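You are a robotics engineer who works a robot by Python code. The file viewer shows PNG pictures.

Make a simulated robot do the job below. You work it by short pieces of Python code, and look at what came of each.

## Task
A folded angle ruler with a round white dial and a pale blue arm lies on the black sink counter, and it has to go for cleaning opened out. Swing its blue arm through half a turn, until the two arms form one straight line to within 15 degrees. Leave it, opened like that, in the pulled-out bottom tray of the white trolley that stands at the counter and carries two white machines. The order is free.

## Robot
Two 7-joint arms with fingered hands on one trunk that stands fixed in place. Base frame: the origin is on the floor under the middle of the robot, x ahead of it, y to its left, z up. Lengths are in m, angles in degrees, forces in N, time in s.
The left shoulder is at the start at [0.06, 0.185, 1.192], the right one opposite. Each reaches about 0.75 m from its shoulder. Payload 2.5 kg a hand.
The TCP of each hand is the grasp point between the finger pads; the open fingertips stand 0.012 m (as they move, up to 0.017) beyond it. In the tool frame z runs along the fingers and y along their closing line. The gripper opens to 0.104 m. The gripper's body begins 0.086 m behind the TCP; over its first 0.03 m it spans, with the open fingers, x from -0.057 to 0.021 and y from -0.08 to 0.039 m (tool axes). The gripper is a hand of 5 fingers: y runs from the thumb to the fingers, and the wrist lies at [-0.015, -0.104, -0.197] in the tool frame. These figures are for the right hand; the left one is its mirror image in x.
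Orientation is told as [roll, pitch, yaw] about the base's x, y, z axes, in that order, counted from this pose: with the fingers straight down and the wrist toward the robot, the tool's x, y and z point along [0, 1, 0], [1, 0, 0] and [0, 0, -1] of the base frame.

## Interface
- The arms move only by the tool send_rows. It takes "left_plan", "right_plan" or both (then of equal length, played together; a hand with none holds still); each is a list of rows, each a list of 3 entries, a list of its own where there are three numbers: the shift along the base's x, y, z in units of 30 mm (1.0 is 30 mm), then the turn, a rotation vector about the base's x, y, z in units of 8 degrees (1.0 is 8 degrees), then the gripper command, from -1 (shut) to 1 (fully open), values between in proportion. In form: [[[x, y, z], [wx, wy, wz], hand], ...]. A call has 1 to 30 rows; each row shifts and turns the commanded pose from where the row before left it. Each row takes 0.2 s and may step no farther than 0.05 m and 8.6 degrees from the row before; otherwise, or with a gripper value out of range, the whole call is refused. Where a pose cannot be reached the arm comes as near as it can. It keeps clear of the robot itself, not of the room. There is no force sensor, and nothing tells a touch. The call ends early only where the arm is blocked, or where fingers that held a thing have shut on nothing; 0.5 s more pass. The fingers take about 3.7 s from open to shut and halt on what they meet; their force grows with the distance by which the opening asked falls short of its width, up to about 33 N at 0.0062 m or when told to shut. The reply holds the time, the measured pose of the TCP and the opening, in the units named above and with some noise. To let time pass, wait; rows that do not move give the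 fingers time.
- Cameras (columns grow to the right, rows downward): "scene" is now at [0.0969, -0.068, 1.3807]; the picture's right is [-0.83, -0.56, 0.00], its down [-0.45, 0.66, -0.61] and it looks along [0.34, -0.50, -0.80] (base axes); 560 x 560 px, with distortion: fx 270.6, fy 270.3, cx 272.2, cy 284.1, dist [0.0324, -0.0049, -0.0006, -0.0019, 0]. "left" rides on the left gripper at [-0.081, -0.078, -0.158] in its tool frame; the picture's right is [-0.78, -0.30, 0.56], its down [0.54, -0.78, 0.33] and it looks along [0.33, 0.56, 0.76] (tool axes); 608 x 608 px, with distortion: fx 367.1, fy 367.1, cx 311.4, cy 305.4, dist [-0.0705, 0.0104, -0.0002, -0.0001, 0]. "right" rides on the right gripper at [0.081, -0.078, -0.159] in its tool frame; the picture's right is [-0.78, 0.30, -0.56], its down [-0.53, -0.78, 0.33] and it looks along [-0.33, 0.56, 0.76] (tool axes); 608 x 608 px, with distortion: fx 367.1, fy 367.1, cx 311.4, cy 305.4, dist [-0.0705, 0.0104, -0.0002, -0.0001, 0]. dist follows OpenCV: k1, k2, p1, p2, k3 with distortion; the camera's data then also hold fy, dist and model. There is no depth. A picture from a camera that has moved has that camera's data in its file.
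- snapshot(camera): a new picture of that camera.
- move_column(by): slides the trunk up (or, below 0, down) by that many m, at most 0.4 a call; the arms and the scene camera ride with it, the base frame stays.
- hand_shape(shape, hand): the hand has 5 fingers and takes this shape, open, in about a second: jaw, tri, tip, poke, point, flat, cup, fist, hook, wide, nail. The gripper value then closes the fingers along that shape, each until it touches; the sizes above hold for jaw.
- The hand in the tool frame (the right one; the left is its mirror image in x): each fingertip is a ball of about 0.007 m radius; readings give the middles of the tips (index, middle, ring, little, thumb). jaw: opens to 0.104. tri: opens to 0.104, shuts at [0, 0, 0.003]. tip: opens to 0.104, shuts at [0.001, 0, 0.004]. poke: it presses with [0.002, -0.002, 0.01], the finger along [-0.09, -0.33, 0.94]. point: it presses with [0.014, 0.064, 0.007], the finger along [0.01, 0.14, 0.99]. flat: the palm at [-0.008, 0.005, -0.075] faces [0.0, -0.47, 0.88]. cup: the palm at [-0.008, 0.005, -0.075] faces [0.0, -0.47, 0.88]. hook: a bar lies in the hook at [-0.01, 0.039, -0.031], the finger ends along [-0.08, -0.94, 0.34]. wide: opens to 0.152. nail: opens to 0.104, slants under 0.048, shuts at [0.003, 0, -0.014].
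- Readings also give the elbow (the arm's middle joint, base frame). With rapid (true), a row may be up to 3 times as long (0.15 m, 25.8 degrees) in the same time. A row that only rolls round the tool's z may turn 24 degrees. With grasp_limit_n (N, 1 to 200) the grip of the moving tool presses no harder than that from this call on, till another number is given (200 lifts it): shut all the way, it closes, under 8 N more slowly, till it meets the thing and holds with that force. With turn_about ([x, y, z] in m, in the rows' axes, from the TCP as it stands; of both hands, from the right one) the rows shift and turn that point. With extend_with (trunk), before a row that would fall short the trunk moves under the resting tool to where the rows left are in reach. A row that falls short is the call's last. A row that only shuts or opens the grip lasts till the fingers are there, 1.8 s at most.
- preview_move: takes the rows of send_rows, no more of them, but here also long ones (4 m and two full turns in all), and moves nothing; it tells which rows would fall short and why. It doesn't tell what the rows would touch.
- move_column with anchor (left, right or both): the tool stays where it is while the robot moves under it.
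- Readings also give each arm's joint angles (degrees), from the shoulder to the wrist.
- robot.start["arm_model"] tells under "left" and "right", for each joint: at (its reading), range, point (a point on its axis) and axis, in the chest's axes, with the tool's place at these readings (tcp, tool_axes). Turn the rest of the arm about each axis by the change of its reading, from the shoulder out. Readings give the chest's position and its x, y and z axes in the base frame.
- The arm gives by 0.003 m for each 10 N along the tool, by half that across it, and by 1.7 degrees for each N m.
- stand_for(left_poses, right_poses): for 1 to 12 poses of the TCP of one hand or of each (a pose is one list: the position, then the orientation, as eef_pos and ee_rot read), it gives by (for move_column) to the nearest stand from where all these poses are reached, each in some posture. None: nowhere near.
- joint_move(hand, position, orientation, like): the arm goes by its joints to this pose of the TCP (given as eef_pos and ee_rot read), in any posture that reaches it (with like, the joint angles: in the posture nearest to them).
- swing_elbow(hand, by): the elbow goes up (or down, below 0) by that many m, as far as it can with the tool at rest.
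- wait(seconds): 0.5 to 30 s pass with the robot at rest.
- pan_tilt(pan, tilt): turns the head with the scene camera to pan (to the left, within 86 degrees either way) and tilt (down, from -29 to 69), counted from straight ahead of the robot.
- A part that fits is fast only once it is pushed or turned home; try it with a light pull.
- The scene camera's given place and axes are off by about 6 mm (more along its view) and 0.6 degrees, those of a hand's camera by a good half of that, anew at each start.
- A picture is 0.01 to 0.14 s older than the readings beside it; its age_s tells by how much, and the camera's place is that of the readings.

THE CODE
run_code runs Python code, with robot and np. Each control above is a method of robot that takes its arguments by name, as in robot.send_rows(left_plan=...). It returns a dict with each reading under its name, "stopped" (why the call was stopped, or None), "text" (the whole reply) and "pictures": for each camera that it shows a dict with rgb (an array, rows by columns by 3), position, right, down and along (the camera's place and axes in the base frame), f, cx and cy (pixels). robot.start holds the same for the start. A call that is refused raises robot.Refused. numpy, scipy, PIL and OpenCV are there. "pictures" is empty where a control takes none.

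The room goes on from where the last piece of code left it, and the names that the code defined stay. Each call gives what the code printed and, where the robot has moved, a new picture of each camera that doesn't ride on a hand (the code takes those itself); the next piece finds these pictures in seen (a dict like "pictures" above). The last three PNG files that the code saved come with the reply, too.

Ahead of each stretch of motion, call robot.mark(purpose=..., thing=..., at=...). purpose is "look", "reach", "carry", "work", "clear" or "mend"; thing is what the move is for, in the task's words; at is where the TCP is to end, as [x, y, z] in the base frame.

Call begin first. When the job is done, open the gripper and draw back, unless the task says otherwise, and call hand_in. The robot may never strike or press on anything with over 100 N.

Request:
begin()

```text
The code runs in /workdir/runs/start0.
t: 0.0
left_eef_pos: [0.3764, -0.0693, 1.1579]
left_ee_rot: [0.0, 0.1, 0.1]
left_finger_gap: 0.1033
left_shape: jaw
left_fingertips: [[-0.0062, 0.0577, 0.0027], [0.0111, 0.059, 0.0041], [0.0278, 0.0599, 0.0004], [0.0434, 0.0572, -0.019], [-0.0001, -0.0597, 0.002]]
left_joint angles: [126.1, 8.3, -88.1, 103.8, 89.5, -91.9, 95.6]
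left_elbow: [0.2779, 0.2029, 1.3506]
right_eef_pos: [0.3062, -0.3948, 1.1786]
right_ee_rot: [0.1, 0.1, -0.1]
right_finger_gap: 0.1037
right_shape: jaw
right_fingertips: [[0.0063, 0.0575, 0.0036], [-0.0107, 0.059, 0.0037], [-0.0279, 0.0587, 0.0002], [-0.0434, 0.0571, -0.0192], [0.0001, -0.0597, 0.0022]]
right_joint angles: [69.6, 110.3, -31.9, 114.0, 106.5, -85.2, 12.3]
right_elbow: [-0.0105, -0.4431, 1.239]
trunk travel left (down, up): [-0.747, 0.103]
chest position: [0.0037, -0.0038, 1.193]
chest axes: [[1.0, -0.0002, -0.0023], [0.0002, 1.0, 0.0023], [0.0023, -0.0023, 1.0]]
head pan, tilt: [-56.0, 52.5]
at 0 s; pictures: scene
```

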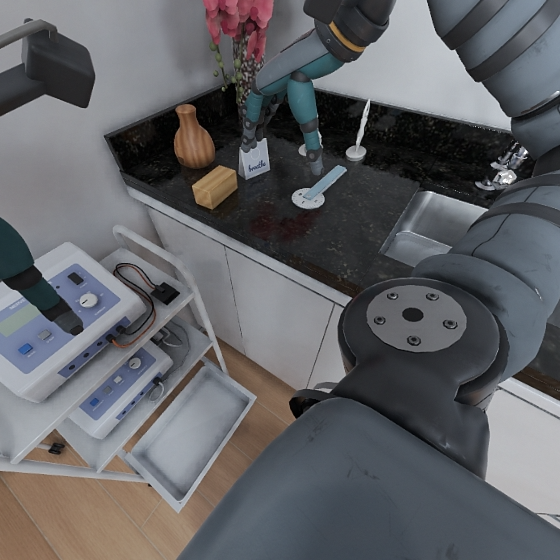

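```python
from PIL import Image
import cv2
print(robot.start.keys())
print(robot.start['arm_model'])
def save(p,name,crop=None,scale=1):
    im=Image.fromarray(p['rgb'])
    if crop: im=im.crop(crop)
    if scale!=1: im=im.resize((int(im.width*scale),int(im.height*scale)),Image.BICUBIC)
    im.save(name)
S0=robot.snapshot(camera='scene')
print(S0.keys()); print(S0['text'])
s0=S0['pictures']['scene']
print({k:v for k,v in s0.items() if k!='rgb'})
r0=robot.snapshot(camera='right')['pictures']['right']
l0=robot.snapshot(camera='left')['pictures']['left']
print({k:v for k,v in r0.items() if k!='rgb'})
print({k:v for k,v in l0.items() if k!='rgb'})
save(s0,'s0.png',(250,130,390,240),7); save(r0,'r0.png',None,1.5); save(l0,'l0.png',None,1.5)
```

```text
dict_keys(['stopped', 'text', 't', 'left_eef_pos', 'left_ee_rot', 'left_finger_gap', 'left_shape', 'left_fingertips', 'left_joint angles', 'left_elbow', 'right_eef_pos', 'right_ee_rot', 'right_finger_gap', 'right_shape', 'right_fingertips', 'right_joint angles', 'right_elbow', 'trunk travel left (down, up)', 'chest position', 'chest axes', 'head pan, tilt', 'pictures', 'arm_model'])
{'left': {'at': [126.12, 8.29, -88.08, 103.8, 89.53, -91.9, 95.61], 'range': [[-66.0, 170.0], [-23.0, 147.0], [-147.0, 147.0], [2.0, 144.0], [-164.0, 164.0], [-115.0, 115.0], [-172.0, 172.0]], 'point': [[0.0572, 0.1275, -0.0002], [0.0572, 0.1877, -0.0003], [0.1219, 0.1995, 0.047], [0.2746, 0.2072, 0.1599], [0.2827, 0.1241, 0.1694], [0.2659, -0.0484, 0.1645], [0.2992, -0.0485, 0.1207]], 'axis': [[0.0, -1.0, 0.0023], [-0.5913, 0.0018, 0.8064], [-0.798, -0.1455, -0.5848], [0.5949, -0.0349, -0.8031], [0.0968, 0.9949, 0.0284], [-0.793, 0.0943, -0.6018], [-0.6043, 0.0027, 0.7967]], 'slides': [False, False, False, False, False, False, False], 'tcp': [0.371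, -0.0641, -0.0323], 'tool_axes': [[-0.0011, 1.0, -0.0043], [1.0, 0.0011, 0.0031], [0.0031, -0.0042, -1.0]]}, 'right': {'at': [69.56, 110.35, -31.91, 113.97, 106.47, -85.18, 12.31], 'range': [[-66.0, 170.0], [-23.0, 147.0], [-147.0, 147.0], [2.0, 144.0], [-164.0, 164.0], [-115.0, 115.0], [-172.0, 172.0]], 'point': [[0.0572, -0.1221, 0.0004], [0.0572, -0.1823, 0.0005], [0.0308, -0.2582, 0.0105], [-0.0156, -0.439, 0.0462], [0.052, -0.4402, 0.096], [0.1953, -0.403, 0.1863], [0.2286, -0.4032, 0.1425]], 'axis': [[0.0, -1.0, 0.0023], [-0.347, -0.0021, -0.9379], [-0.3261, -0.9373, 0.1228], [-0.5631, 0.2969, 0.7712], [0.8263, 0.2141, 0.5209], [0.1696, -0.9766, 0.1324], [0.6045, -0.0029, -0.7966]], 'slides': [False, False, False, False, False, False, False], 'tcp': [0.3004, -0.3887, -0.0106], 'tool_axes': [[0.0002, 1.0, -0.0035], [1.0, -0.0002, 0.0034], [0.0034, -0.0035, -1.0]]}}
dict_keys(['stopped', 'text', 'taken', 'pictures'])
taken
{'position': array([ 0.0969, -0.068 ,  1.3807]), 'right': array([-8.287e-01, -5.597e-01,  6.000e-04]), 'down': array([-0.4453,  0.6585, -0.6067]), 'along': array([ 0.3392, -0.503 , -0.795 ]), 'f': 270.6, 'cx': 272.2, 'cy': 284.1, 'fy': 270.3, 'dist': array([ 0.0324, -0.0049, -0.0006, -0.0019,  0.    ]), 'model': 'radial', 'age_s': 0.099}
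{'position': array([ 0.2269, -0.3126,  1.3364]), 'right': array([ 0.2953, -0.7771,  0.5558]), 'down': array([-0.7774, -0.5337, -0.3329]), 'along': array([ 0.5553, -0.3338, -0.7616]), 'f': 367.1, 'cx': 311.4, 'cy': 305.4, 'fy': 367.1, 'dist': array([-0.0705,  0.0104, -0.0002, -0.0001,  0.    ]), 'model': 'radial', 'age_s': 0.091}
{'position': array([ 0.2979, -0.1497,  1.3155]), 'right': array([-0.2966, -0.7764, -0.556 ]), 'down': array([-0.7779,  0.5342, -0.331 ]), 'along': array([ 0.554 ,  0.3343, -0.7625]), 'f': 367.1, 'cx': 311.4, 'cy': 305.4, 'fy': 367.1, 'dist': array([-0.0705,  0.0104, -0.0002, -0.0001,  0.    ]), 'model': 'radial', 'age_s': 0.086}
at 0 s; pictures: s0.png, r0.png, l0.png
```

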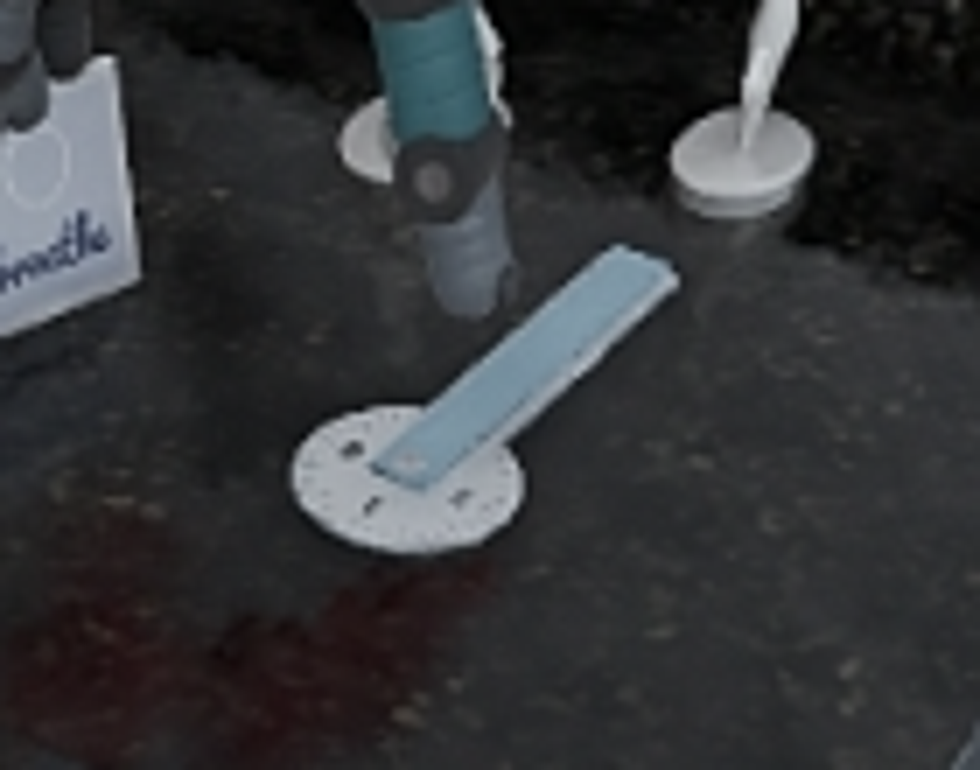

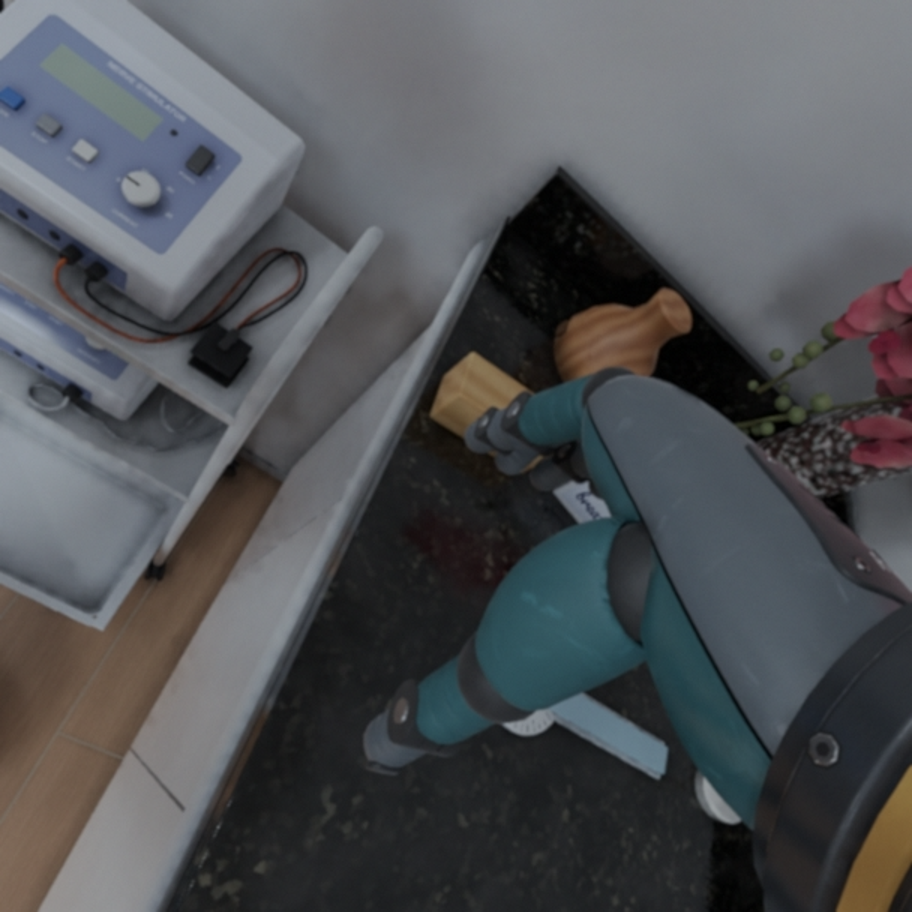

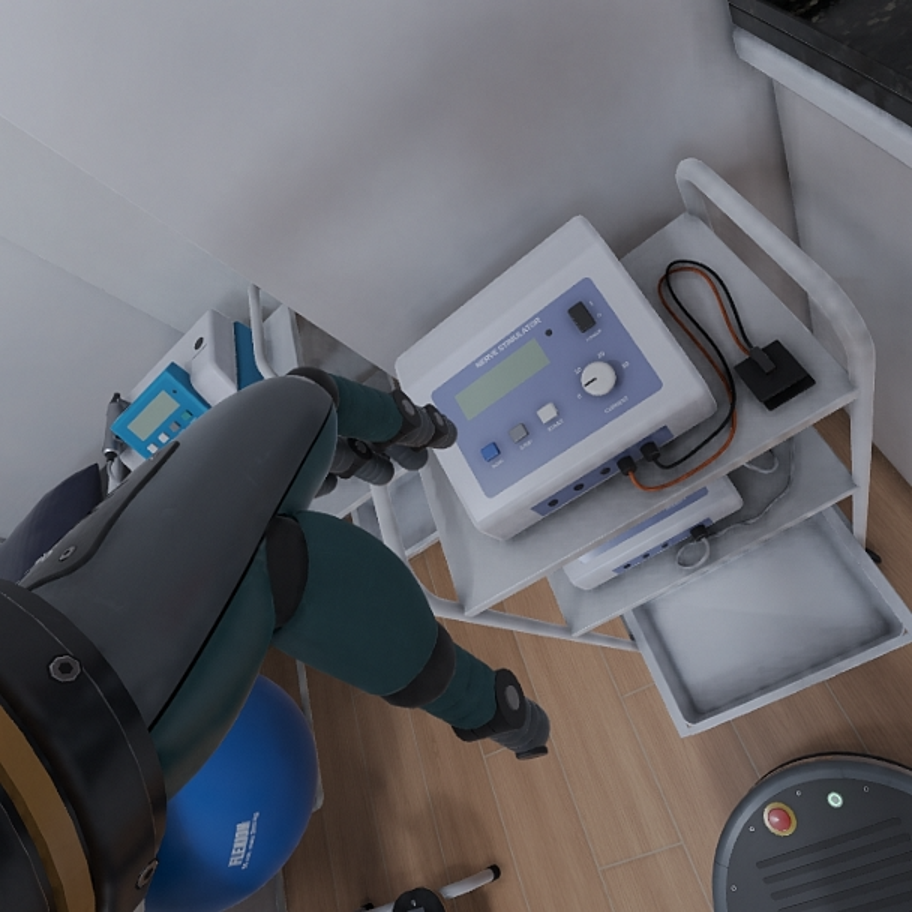

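```python
def K(p): return np.array([[p['f'],0,p['cx']],[0,p.get('fy',p['f']),p['cy']],[0,0,1]])
def Rm(p): return np.array([p['right'],p['down'],p['along']]).T
def ray(p,uv):
    x=cv2.undistortPoints(np.array([[uv]],float),K(p),np.array(p['dist']))[0,0]
    d=Rm(p)@np.array([x[0],x[1],1]); return np.array(p['position']),d/np.linalg.norm(d)
def onz(p,uv,z):
    o,d=ray(p,uv); return o+d*(z-o[2])/d[2]
def proj(p,X):
    X=np.atleast_2d(X); Y=(X-p['position'])@Rm(p)
    return cv2.projectPoints(Y,np.zeros(3),np.zeros(3),K(p),np.array(p['dist']))[0][:,0]
def tri(*a):
    A=np.zeros((3,3));b=np.zeros(3);rs=[]
    for p,uv in a:
        o,d=ray(p,uv);M=np.eye(3)-np.outer(d,d);A+=M;b+=M@o;rs.append((o,M))
    X=np.linalg.solve(A,b); return X,[np.linalg.norm(M@(X-o)) for o,M in rs]
from PIL import ImageDraw
def zoom(p,name,crop,scale,pts=None,gain=1,grid=10):
    a=np.clip(p['rgb'].astype(float)*gain,0,255).astype(np.uint8)
    im=Image.fromarray(a).crop(crop)
    im=im.resize((int(im.width*scale),int(im.height*scale)),Image.BICUBIC)
    d=ImageDraw.Draw(im)
    for u in range((crop[0]//grid+1)*grid,crop[2],grid):
        x=(u-crop[0]+.5)*scale; d.line([x,0,x,6],fill='yellow'); d.text((x-8,8),str(u),fill='yellow')
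    for v in range((crop[1]//grid+1)*grid,crop[3],grid):
        y=(v-crop[1]+.5)*scale; d.line([0,y,6,y],fill='yellow'); d.text((8,y-5),str(v),fill='yellow')
    if pts is not None:
        for u,v in pts:
            x=(u-crop[0]+.5)*scale;y=(v-crop[1]+.5)*scale; d.ellipse([x-2,y-2,x+2,y+2],fill='red')
    im.save(name)
np.set_printoptions(precision=4,suppress=True)
zoom(s0,'a.png',(280,150,360,220),12)
zoom(r0,'b.png',(320,440,470,540),7,gain=1.5)
zoom(s0,'c.png',(0,220,300,540),3.3,grid=20)
```

```text
at 0 s; pictures: a.png, b.png, c.png
```

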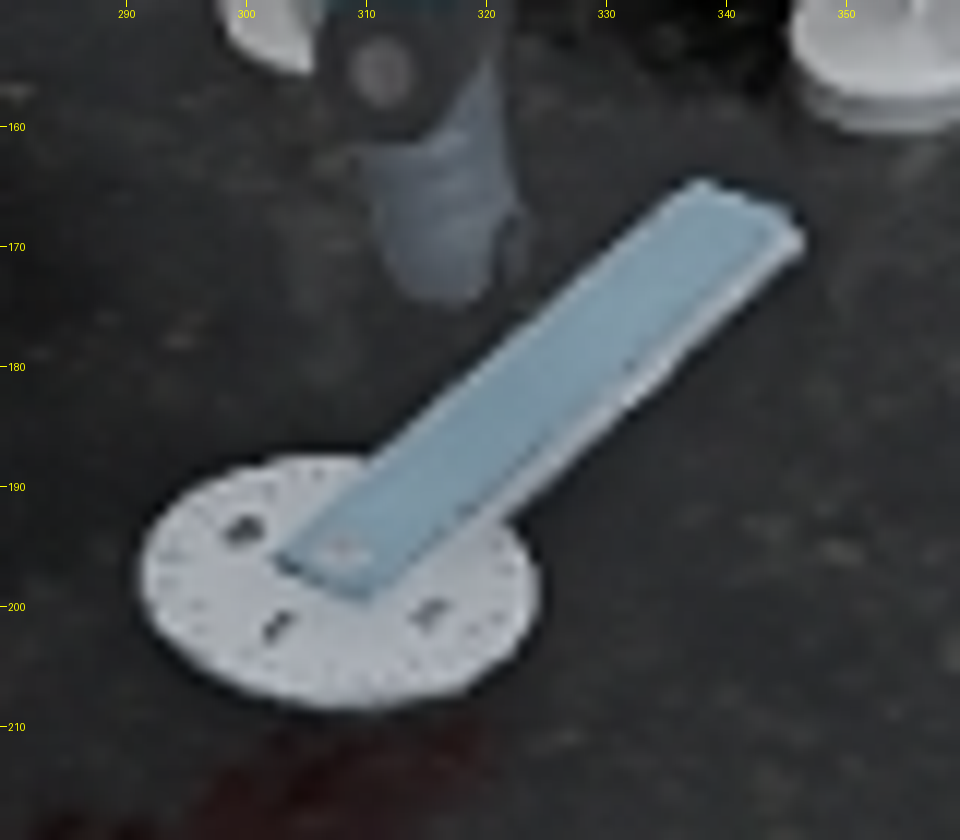

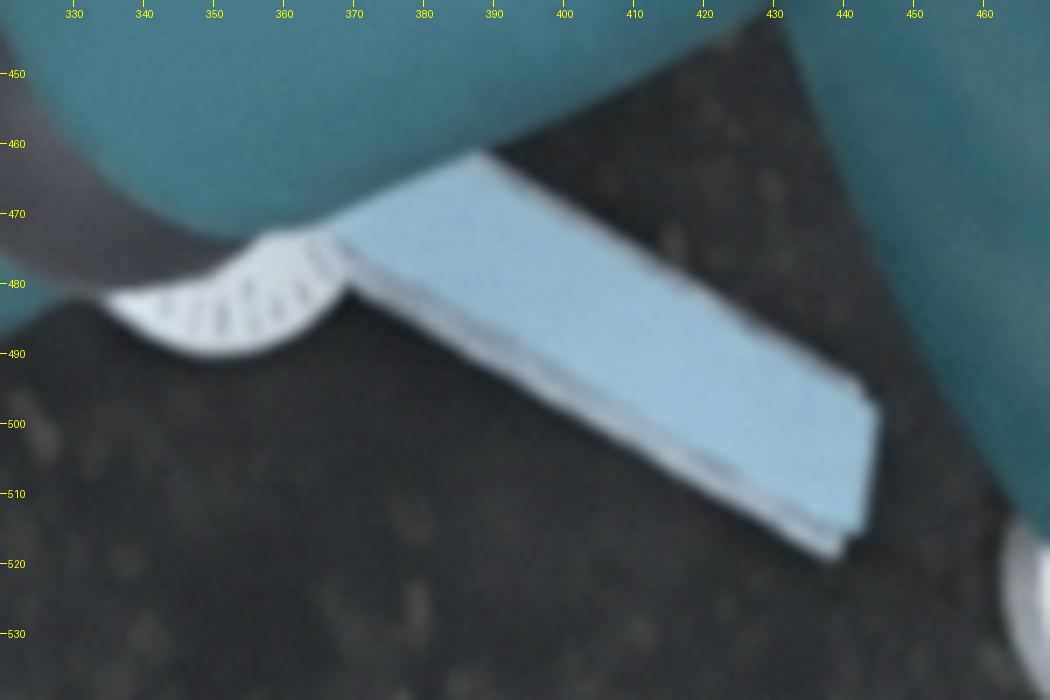

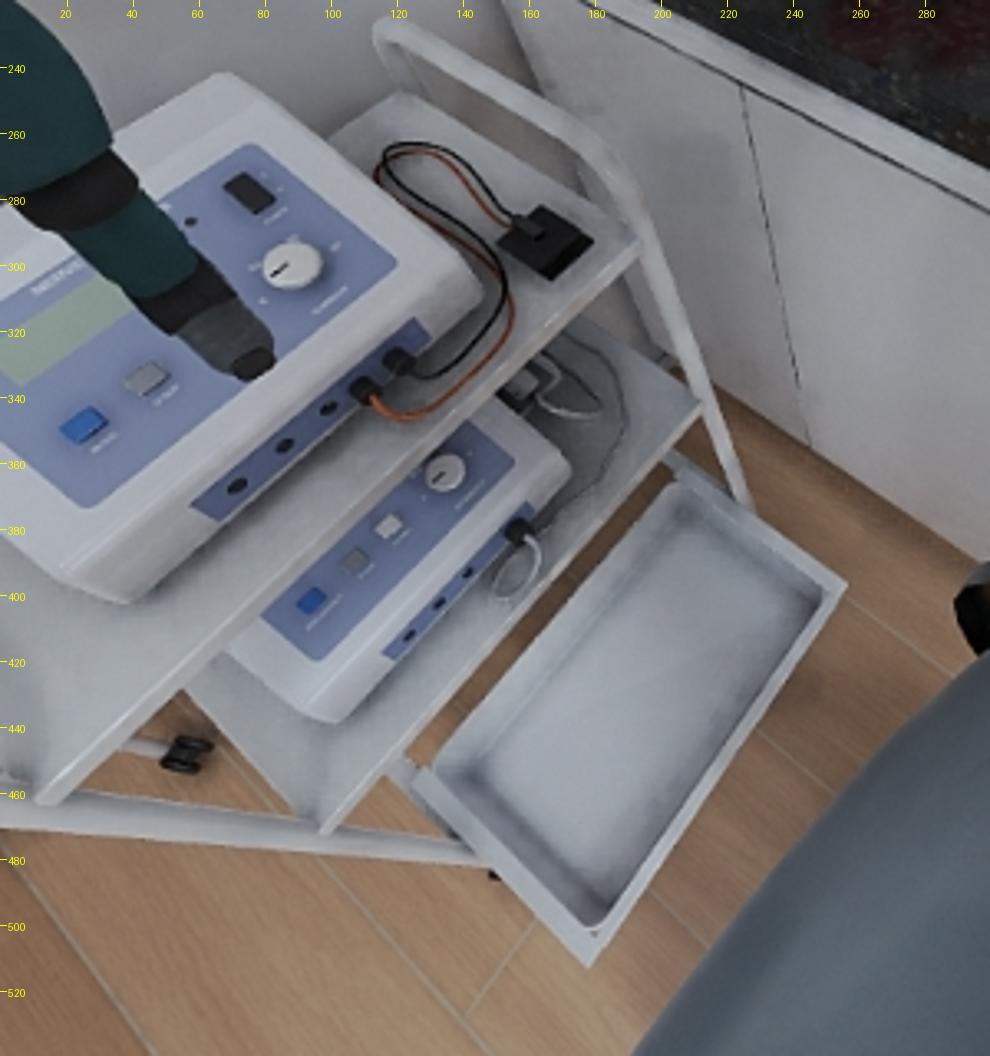

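```python
print('blue tip +x',tri((s0,(338,164.3)),(r0,(445,498))))
print('blue tip -x',tri((s0,(345,167)),(r0,(442.5,515.5))))
print('white tip -x',tri((s0,(346.5,169.3)),(r0,(439,519.5))))
print('tray near right',tri((s0,(256,396.5)),(r0,(103/1.5,629/1.5))))
print('tray near left',tri((s0,(178,512.5)),(l0,(683/1.5,737/1.5))))
print('top shelf near left',tri((s0,(12,462)),(l0,(467/1.5,615/1.5))))
print('top shelf near right',tri((s0,(193,293)),(l0,(857/1.5,392/1.5)),(r0,(234/1.5,421/1.5))))
print('mid shelf near left',tri((s0,(98,471)),(l0,(573/1.5,635/1.5))))
print('mid shelf near right',tri((s0,(212,341)),(l0,(857/1.5,487/1.5)),(r0,(187/1.5,498/1.5))))
print('knob',tri((s0,(88,299)),(l0,(598/1.5,378/1.5)),(r0,(141/1.5,187/1.5))))
print('blue btn',tri((s0,(25,348)),(l0,(490/1.5,450/1.5)),(r0,(10/1.5,98/1.5))))
zoom(s0,'a.png',(90,60,290,240),5,gain=1.6,grid=20)
zoom(s0,'b.png',(260,60,560,330),3.5,gain=1.6,grid=20)
zoom(r0,'c.png',(200,90,608,608),2,gain=1.6,grid=20)
```

```text
blue tip +x (array([ 0.3373, -0.7294,  1.0032]), [np.float64(0.0019199657644214648), np.float64(0.001919965764421672)])
blue tip -x (array([ 0.3165, -0.7288,  1.0026]), [np.float64(0.0014981111512084406), np.float64(0.0014981111512084207)])
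white tip -x (array([ 0.3114, -0.7294,  0.9976]), [np.float64(0.0015865119571664762), np.float64(0.0015865119571666078)])
tray near right (array([ 0.3195, -0.2868,  0.2274]), [np.float64(0.0025923923413202436), np.float64(0.0025923923413201195)])
tray near left (array([0.3261, 0.141 , 0.1966]), [np.float64(0.001930103576937215), np.float64(0.0019301035769371691)])
top shelf near left (array([0.4956, 0.1415, 0.8065]), [np.float64(0.0016824795248776183), np.float64(0.0016824795248776931)])
top shelf near right (array([ 0.4938, -0.2909,  0.8031]), [np.float64(0.003878681042069143), np.float64(0.003930183105850133), np.float64(0.004190168229428979)])
mid shelf near left (array([0.497 , 0.1415, 0.5168]), [np.float64(0.00026935495645396786), np.float64(0.00026935495645396217)])
mid shelf near right (array([ 0.4906, -0.289 ,  0.5287]), [np.float64(0.0028292342782601384), np.float64(0.0031517961826373), np.float64(0.004460006141708448)])
knob (array([ 0.5812, -0.1191,  0.9137]), [np.float64(0.004044228805905722), np.float64(0.0029060141260626314), np.float64(0.004420758702963683)])
blue btn (array([0.591 , 0.006 , 0.8999]), [np.float64(0.003992640428488558), np.float64(0.0012620772639305475), np.float64(0.005201490962557179)])
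at 0 s; pictures: a.png, b.png, c.png
```

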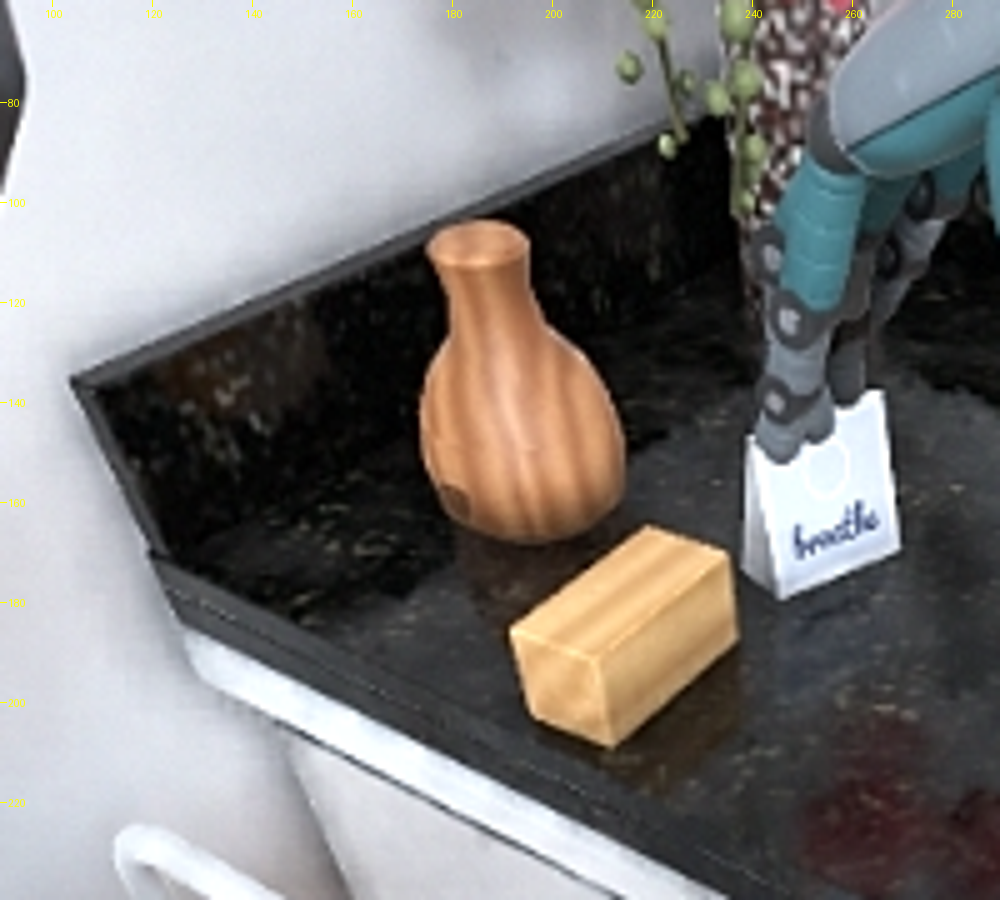

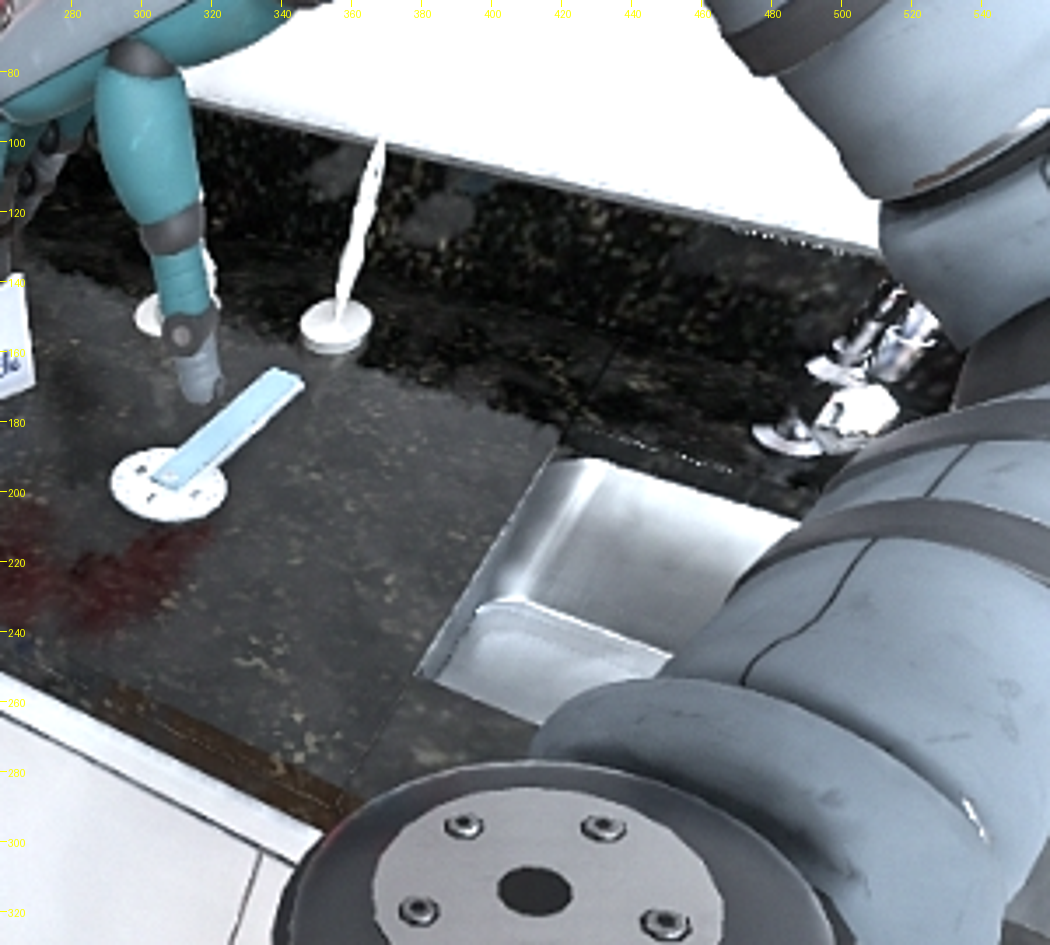

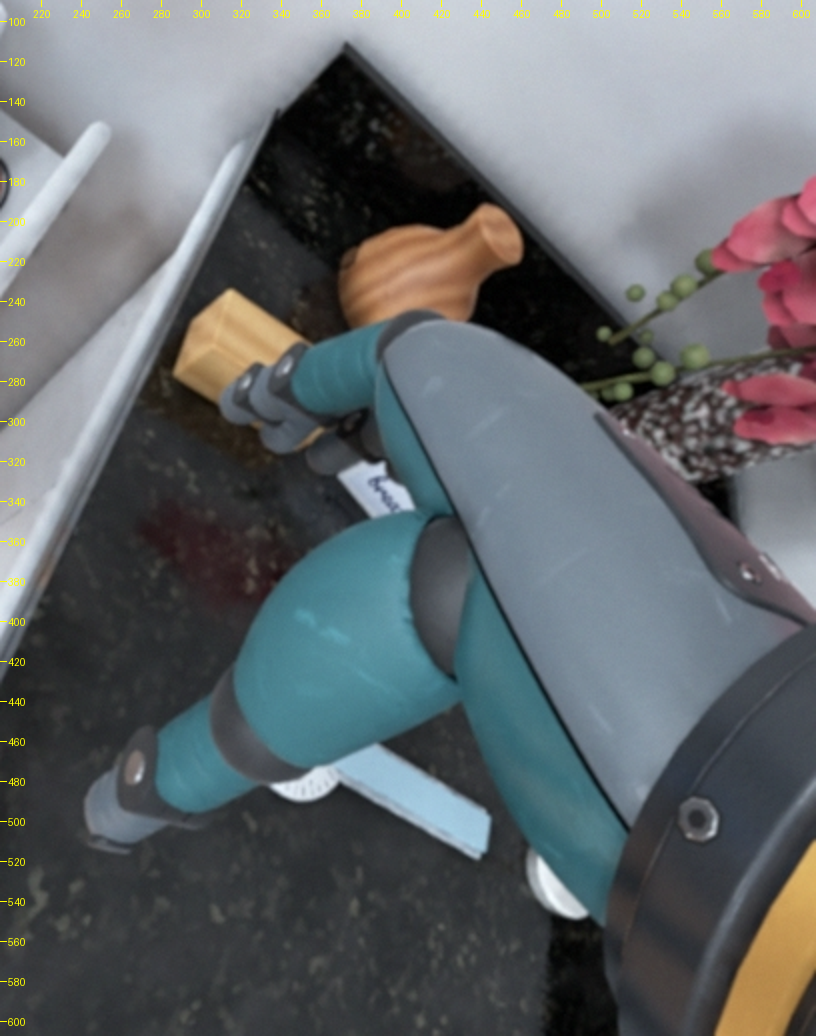

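```python
def ortho(p,name,x0,x1,y0,y1,z,res=0.0007,gain=1.5,step=0.05,pts=None):
    # picture: up=+x, left=+y
    xs=np.arange(x1,x0,-res); ys=np.arange(y1,y0,-res)
    X,Y=np.meshgrid(xs,ys,indexing='ij')
    P=np.stack([X.ravel(),Y.ravel(),np.full(X.size,z)],1)
    C=(P-p['position'])@Rm(p); a=C[:,0]/C[:,2]; b=C[:,1]/C[:,2]
    k1,k2,p1,p2,k3=p['dist']; r2=a*a+b*b; g=1+k1*r2+k2*r2*r2
    u=p['f']*(a*g+2*p1*a*b+p2*(r2+2*a*a))+p['cx']; v=p.get('fy',p['f'])*(b*g+p1*(r2+2*b*b)+2*p2*a*b)+p['cy']
    bad=(C[:,2]<0.01)|(r2>3); u[bad]=-10
    im=cv2.remap(p['rgb'],u.reshape(X.shape).astype(np.float32),v.reshape(X.shape).astype(np.float32),cv2.INTER_CUBIC)
    im=Image.fromarray(np.clip(im*float(gain),0,255).astype(np.uint8)); d=ImageDraw.Draw(im)
    for x in np.arange(np.ceil(x0/step)*step,x1,step):
        d.text((2,(x1-x)/res-5),'%.2f'%x,fill='yellow')
        for y in np.arange(np.ceil(y0/step)*step,y1,step):
            cx,cy=(y1-y)/res,(x1-x)/res; d.line([cx-2,cy,cx+2,cy],fill='yellow'); d.line([cx,cy-2,cx,cy+2],fill='yellow')
    for y in np.arange(np.ceil(y0/step)*step,y1,step): d.text(((y1-y)/res-12,2),'%.2f'%y,fill='yellow')
    if pts is not None:
        for q in pts:
            cx,cy=(y1-q[1])/res,(x1-q[0])/res; d.ellipse([cx-2,cy-2,cx+2,cy+2],fill='red')
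    im.save(name); return im
print('block corner',tri((s0,(211.6,208.7)),(r0,(286,275))))
print('backsplash corner',tri((s0,(103.5,135.5)),(r0,(372,111))))
print('vase top',tri((s0,(185,108)),(r0,(450,206))))
print('sign corner',tri((s0,(245.3,179)),(r0,(368,328))))
ortho(s0,'a.png',0,0.8,-1.0,-0.3,0.995,res=0.0008)
ortho(s0,'b.png',0.25,0.42,-0.76,-0.53,1.0,res=0.00025,gain=1.2,step=0.02)
ortho(r0,'c.png',0.25,0.42,-0.76,-0.53,1.0,res=0.00025,step=0.02)
```

```text
block corner (array([ 0.4985, -0.4182,  0.9893]), [np.float64(0.0019369238517413377), np.float64(0.0019369238517412376)])
backsplash corner (array([ 0.8155, -0.4125,  1.063 ]), [np.float64(0.0058488504908323765), np.float64(0.0058488504908323835)])
vase top (array([ 0.6678, -0.5528,  1.1134]), [np.float64(0.004848254058801754), np.float64(0.004848254058801898)])
sign corner (array([ 0.5012, -0.5508,  0.9951]), [np.float64(0.002855943486653701), np.float64(0.002855943486653638)])
at 0 s; pictures: a.png, b.png, c.png
```

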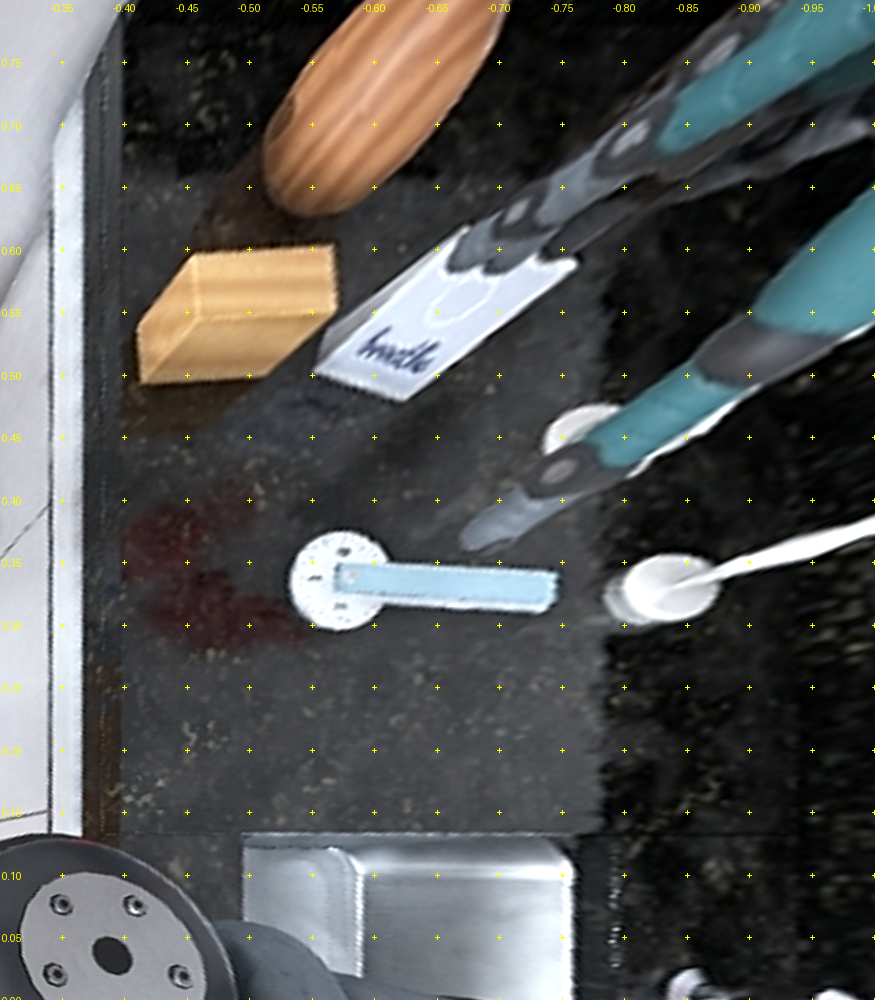

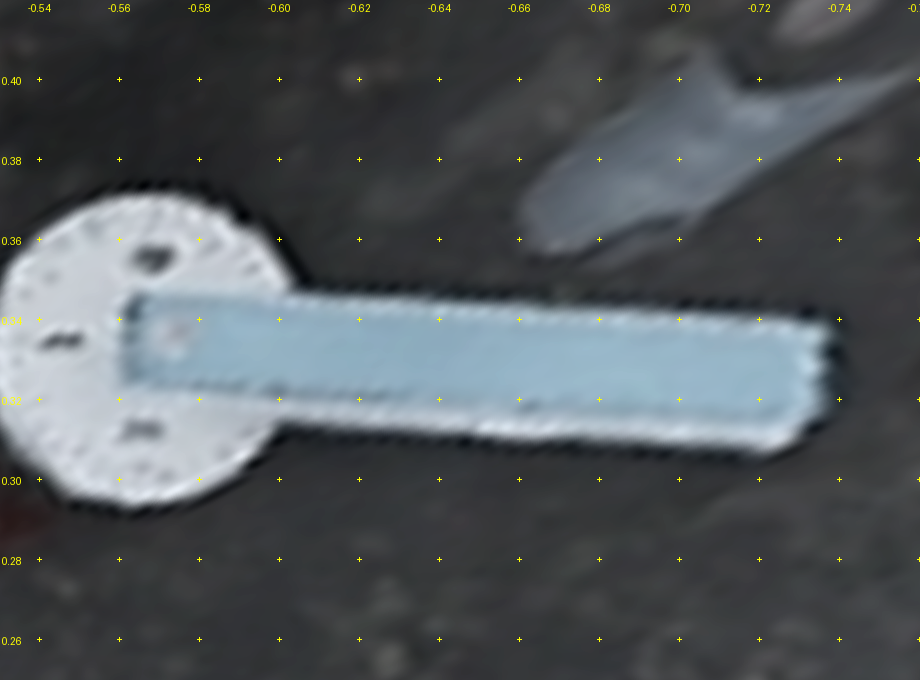

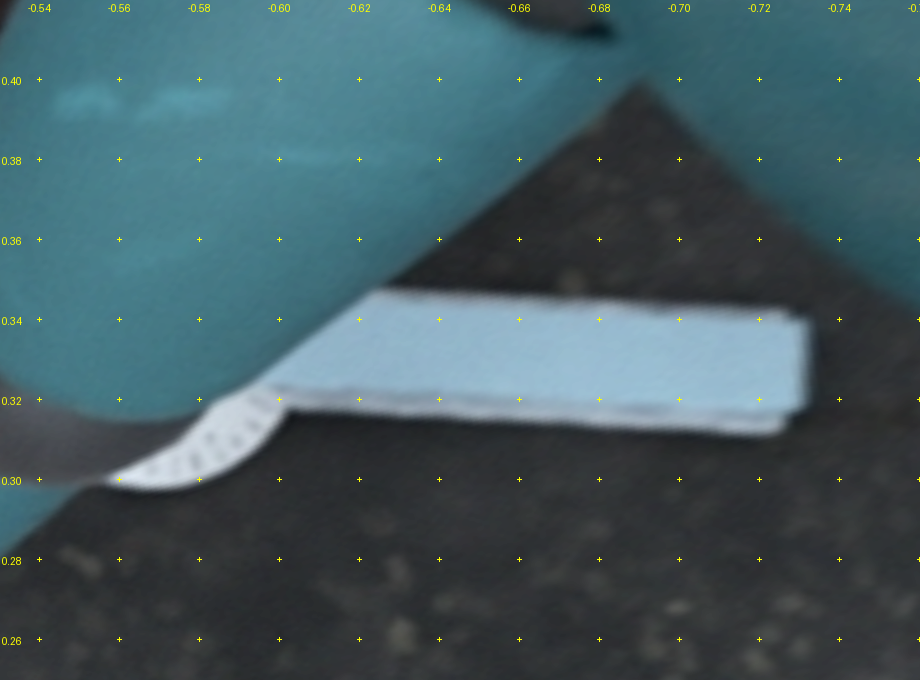

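```python
from scipy.spatial.transform import Rotation as Rot, Slerp
R0=np.array([[0,1,0],[1,0,0],[0,0,-1.]]).T
def Rof(rpy): return Rot.from_euler('xyz',rpy,degrees=True)
def toolR(rpy): return Rof(rpy).as_matrix()@R0
def rows_from(poses,start,g):
    rows=[];p,r=start
    for i,(q,s) in enumerate(poses):
        gi=g[i] if hasattr(g,'__len__') else g
        rows.append([((np.array(q)-p)/0.03).tolist(),((s*r.inv()).as_rotvec(degrees=True)/8).tolist(),float(gi)]);p,r=np.array(q),s
    return rows
cur=(np.array(robot.start['right_eef_pos']),Rof(robot.start['right_ee_rot']))
piv=np.array([0.335,-0.570]);a0=-92.3
for y0 in (0,20,40):
    poses=[(np.array([0.334,-0.604,1.07]),Rof([0,0,y0]))]
    for a in np.arange(0,181,10):
        t=np.radians(a0-a); poses.append((np.array([piv[0]+.034*np.cos(t),piv[1]+.034*np.sin(t),1.01]),Rof([0,0,y0-a])))
    print(y0,robot.preview_move(right_plan=rows_from(poses,cur,1))['text'])
print(robot.stand_for(right_poses=[[0.41,-0.12,0.17,0,0,0],[0.39,-0.12,0.30,0,0,0]])['text'])
print('flower tip',tri((s0,(215,73)),(r0,(517,236))), tri((s0,(223,88.5)),(r0,(501,256))))
print('stand',tri((s0,(355.5,152)),(r0,(487,522))))
```

```text
0 every row is in reach
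right fingertips at the last pose, as now bent (base frame): [[0.277, -0.54, 1.007], [0.276, -0.523, 1.006], [0.276, -0.506, 1.01], [0.278, -0.491, 1.029], [0.394, -0.534, 1.008]]
20 every row is in reach
right fingertips at the last pose, as now bent (base frame): [[0.282, -0.559, 1.007], [0.276, -0.544, 1.006], [0.27, -0.528, 1.01], [0.267, -0.513, 1.029], [0.39, -0.514, 1.008]]
40 right hand would fall short: row 1, 2 (row 1: the arm is stretched; short by 0.011 m and 2.0 degrees; another posture of the arm reaches the last pose; with extend_with the robot looks for a place from which the rows are in reach)
right fingertips at the last pose, as now bent (base frame): [[0.294, -0.576, 1.007], [0.283, -0.563, 1.006], [0.272, -0.55, 1.01], [0.264, -0.538, 1.029], [0.38, -0.496, 1.008]]
by: -0.5
flower tip (array([ 0.6016, -0.5999,  1.1796]), [np.float64(0.004595279748228529), np.float64(0.004595279748228272)]) (array([ 0.5931, -0.61  ,  1.1515]), [np.float64(0.004144335938744363), np.float64(0.004144335938744412)])
stand (array([ 0.3424, -0.8662,  0.9753]), [np.float64(0.0033700895899478303), np.float64(0.0033700895899476265)])
at 0 s; pictures: scene
```

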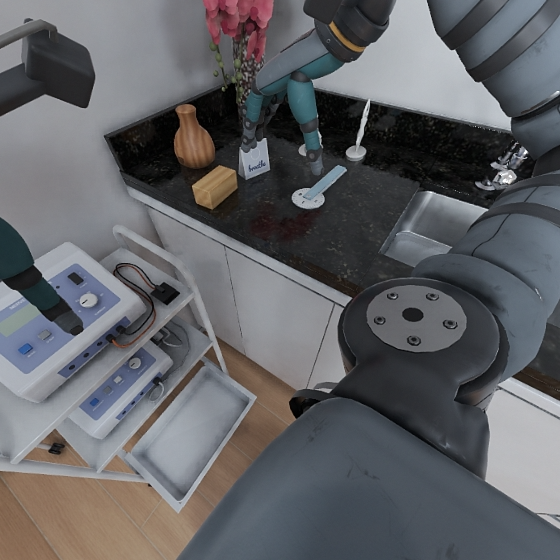

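```python
LOG=[]
def show(r,h='right'):
    print('t',r['t'],'stopped',r['stopped'],'pos',r[h+'_eef_pos'],'rot',r[h+'_ee_rot'],'gap',r[h+'_finger_gap'],'\n joints',r[h+'_joint angles'],'elbow',r[h+'_elbow'],'chest',r['chest position'],'\n tips',r[h+'_fingertips'])
def ease(n):
    t=np.arange(1,n+1)/n; return 0.35*t+0.65*(3*t*t-2*t**3)
def line(a,b,n,s=None):
    s=ease(n) if s is None else s
    rv=(b[1]*a[1].inv()).as_rotvec()
    return [(a[0]+(np.array(b[0])-a[0])*k,Rot.from_rotvec(rv*k)*a[1]) for k in s]
def go(poses,g,**kw):
    global cur,last
    r=robot.send_rows(right_plan=rows_from(poses,cur,g),**kw)
    cur=(np.array(poses[-1][0]),poses[-1][1]); last=r; LOG.append((cur,r)); show(r)
    print(' cmd',cur[0],cur[1].as_euler('xyz',degrees=True),'err',np.array(r['right_eef_pos'])-cur[0])
    return r
def snap(c): return robot.snapshot(camera=c)['pictures'][c]
robot.mark(purpose='reach',thing='blue arm of the angle ruler',at=[0.334,-0.604,1.01])
r=robot.hand_shape(shape='poke',hand='right'); show(r)
r=go(line(cur,([0.331,-0.585,1.075],Rof([0,0,10])),9),1)
r1=snap('right'); s1=snap('scene'); rd1=r
save(r1,'a.png',None,1.6)
```

```text
t 1.6 stopped None pos [0.3062, -0.3943, 1.179] rot [0.1, 0.1, -0.1] gap 0.0001 
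 joints [69.4, 110.2, -31.7, 113.9, 106.5, -85.4, 12.4] elbow [-0.0124, -0.4411, 1.2364] chest [0.0035, -0.0038, 1.193] 
 tips [[0.0012, 0.0049, 0.0048], [-0.0095, -0.0027, -0.0446], [-0.0251, -0.0075, -0.052], [-0.0375, -0.0085, -0.0545], [0.0114, -0.0001, -0.037]]
t 4.5 stopped None pos [0.3301, -0.5839, 1.0748] rot [0.2, 0.0, 10.1] gap 0.0001 
 joints [71.0, 99.8, -56.7, 64.1, 112.5, -77.8, -44.8] elbow [0.0356, -0.4549, 1.2129] chest [0.0015, -0.0047, 1.1921] 
 tips [[0.0026, 0.0013, 0.0024], [-0.0089, -0.004, -0.0468], [-0.0251, -0.0066, -0.0553], [-0.0373, -0.0092, -0.0609], [0.0055, -0.0033, -0.0405]]
 cmd [ 0.331 -0.585  1.075] [ 0.  0. 10.] err [-0.0009  0.0011 -0.0002]
at 5 s; pictures: scene, a.png
```

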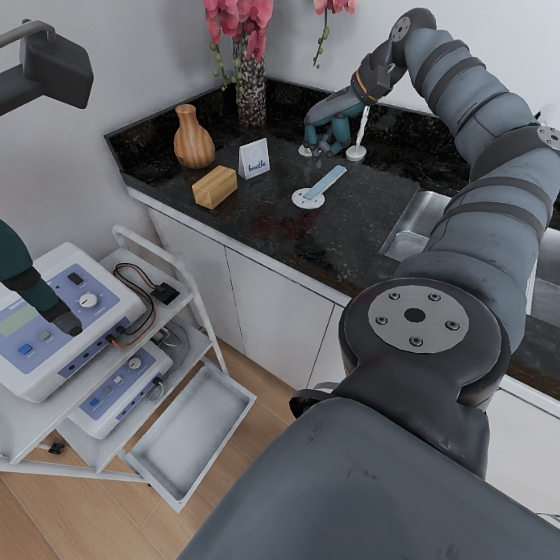

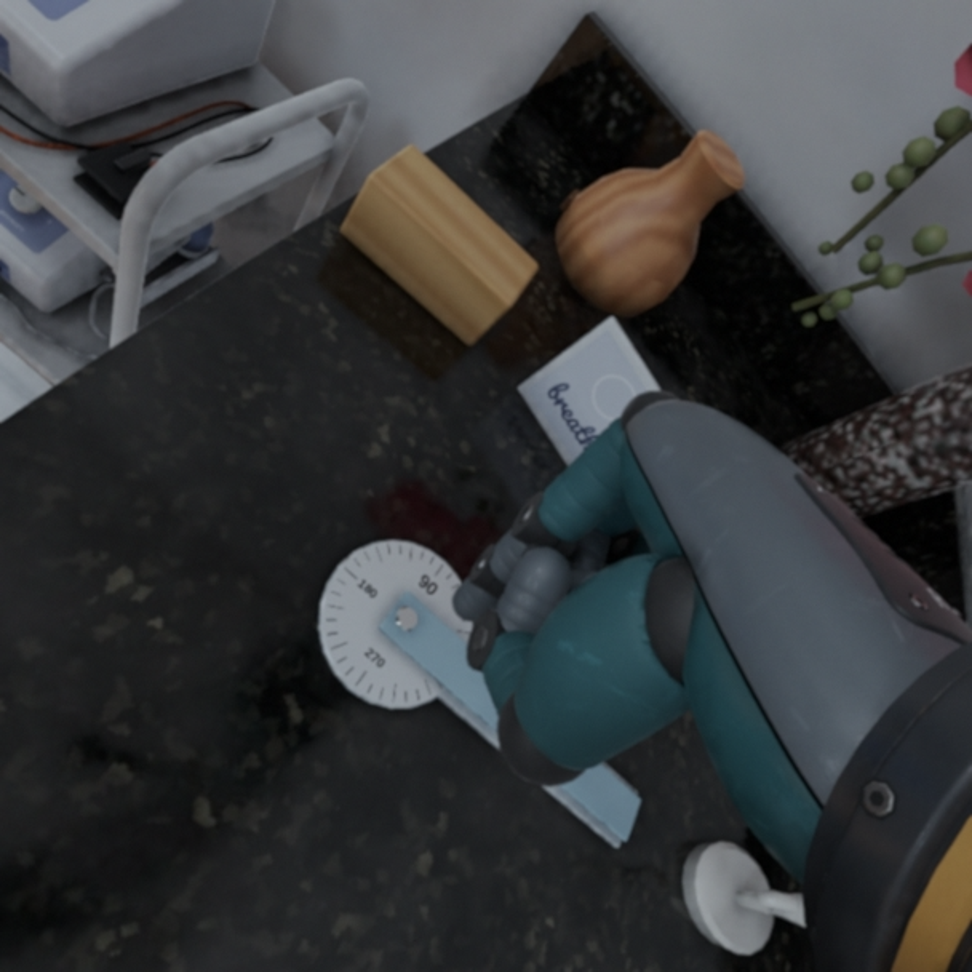

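```python
zoom(r1,'a.png',(190,325,330,465),7,gain=1.6)
zoom(r1,'b.png',(320,460,420,545),9,gain=1.8)
zoom(s1,'c.png',(180,0,420,230),4.2,gain=1.4,grid=20)
print({k:v for k,v in r1.items() if k!='rgb'})
```

```text
{'position': array([ 0.2383, -0.5168,  1.2323]), 'right': array([ 0.4291, -0.7144,  0.5528]), 'down': array([-0.6711, -0.6617, -0.3341]), 'along': array([ 0.6045, -0.2276, -0.7634]), 'f': 367.1, 'cx': 311.4, 'cy': 305.4, 'fy': 367.1, 'dist': array([-0.0705,  0.0104, -0.0002, -0.0001,  0.    ]), 'model': 'radial', 'age_s': 0.109}
at 5 s; pictures: a.png, b.png, c.png
```

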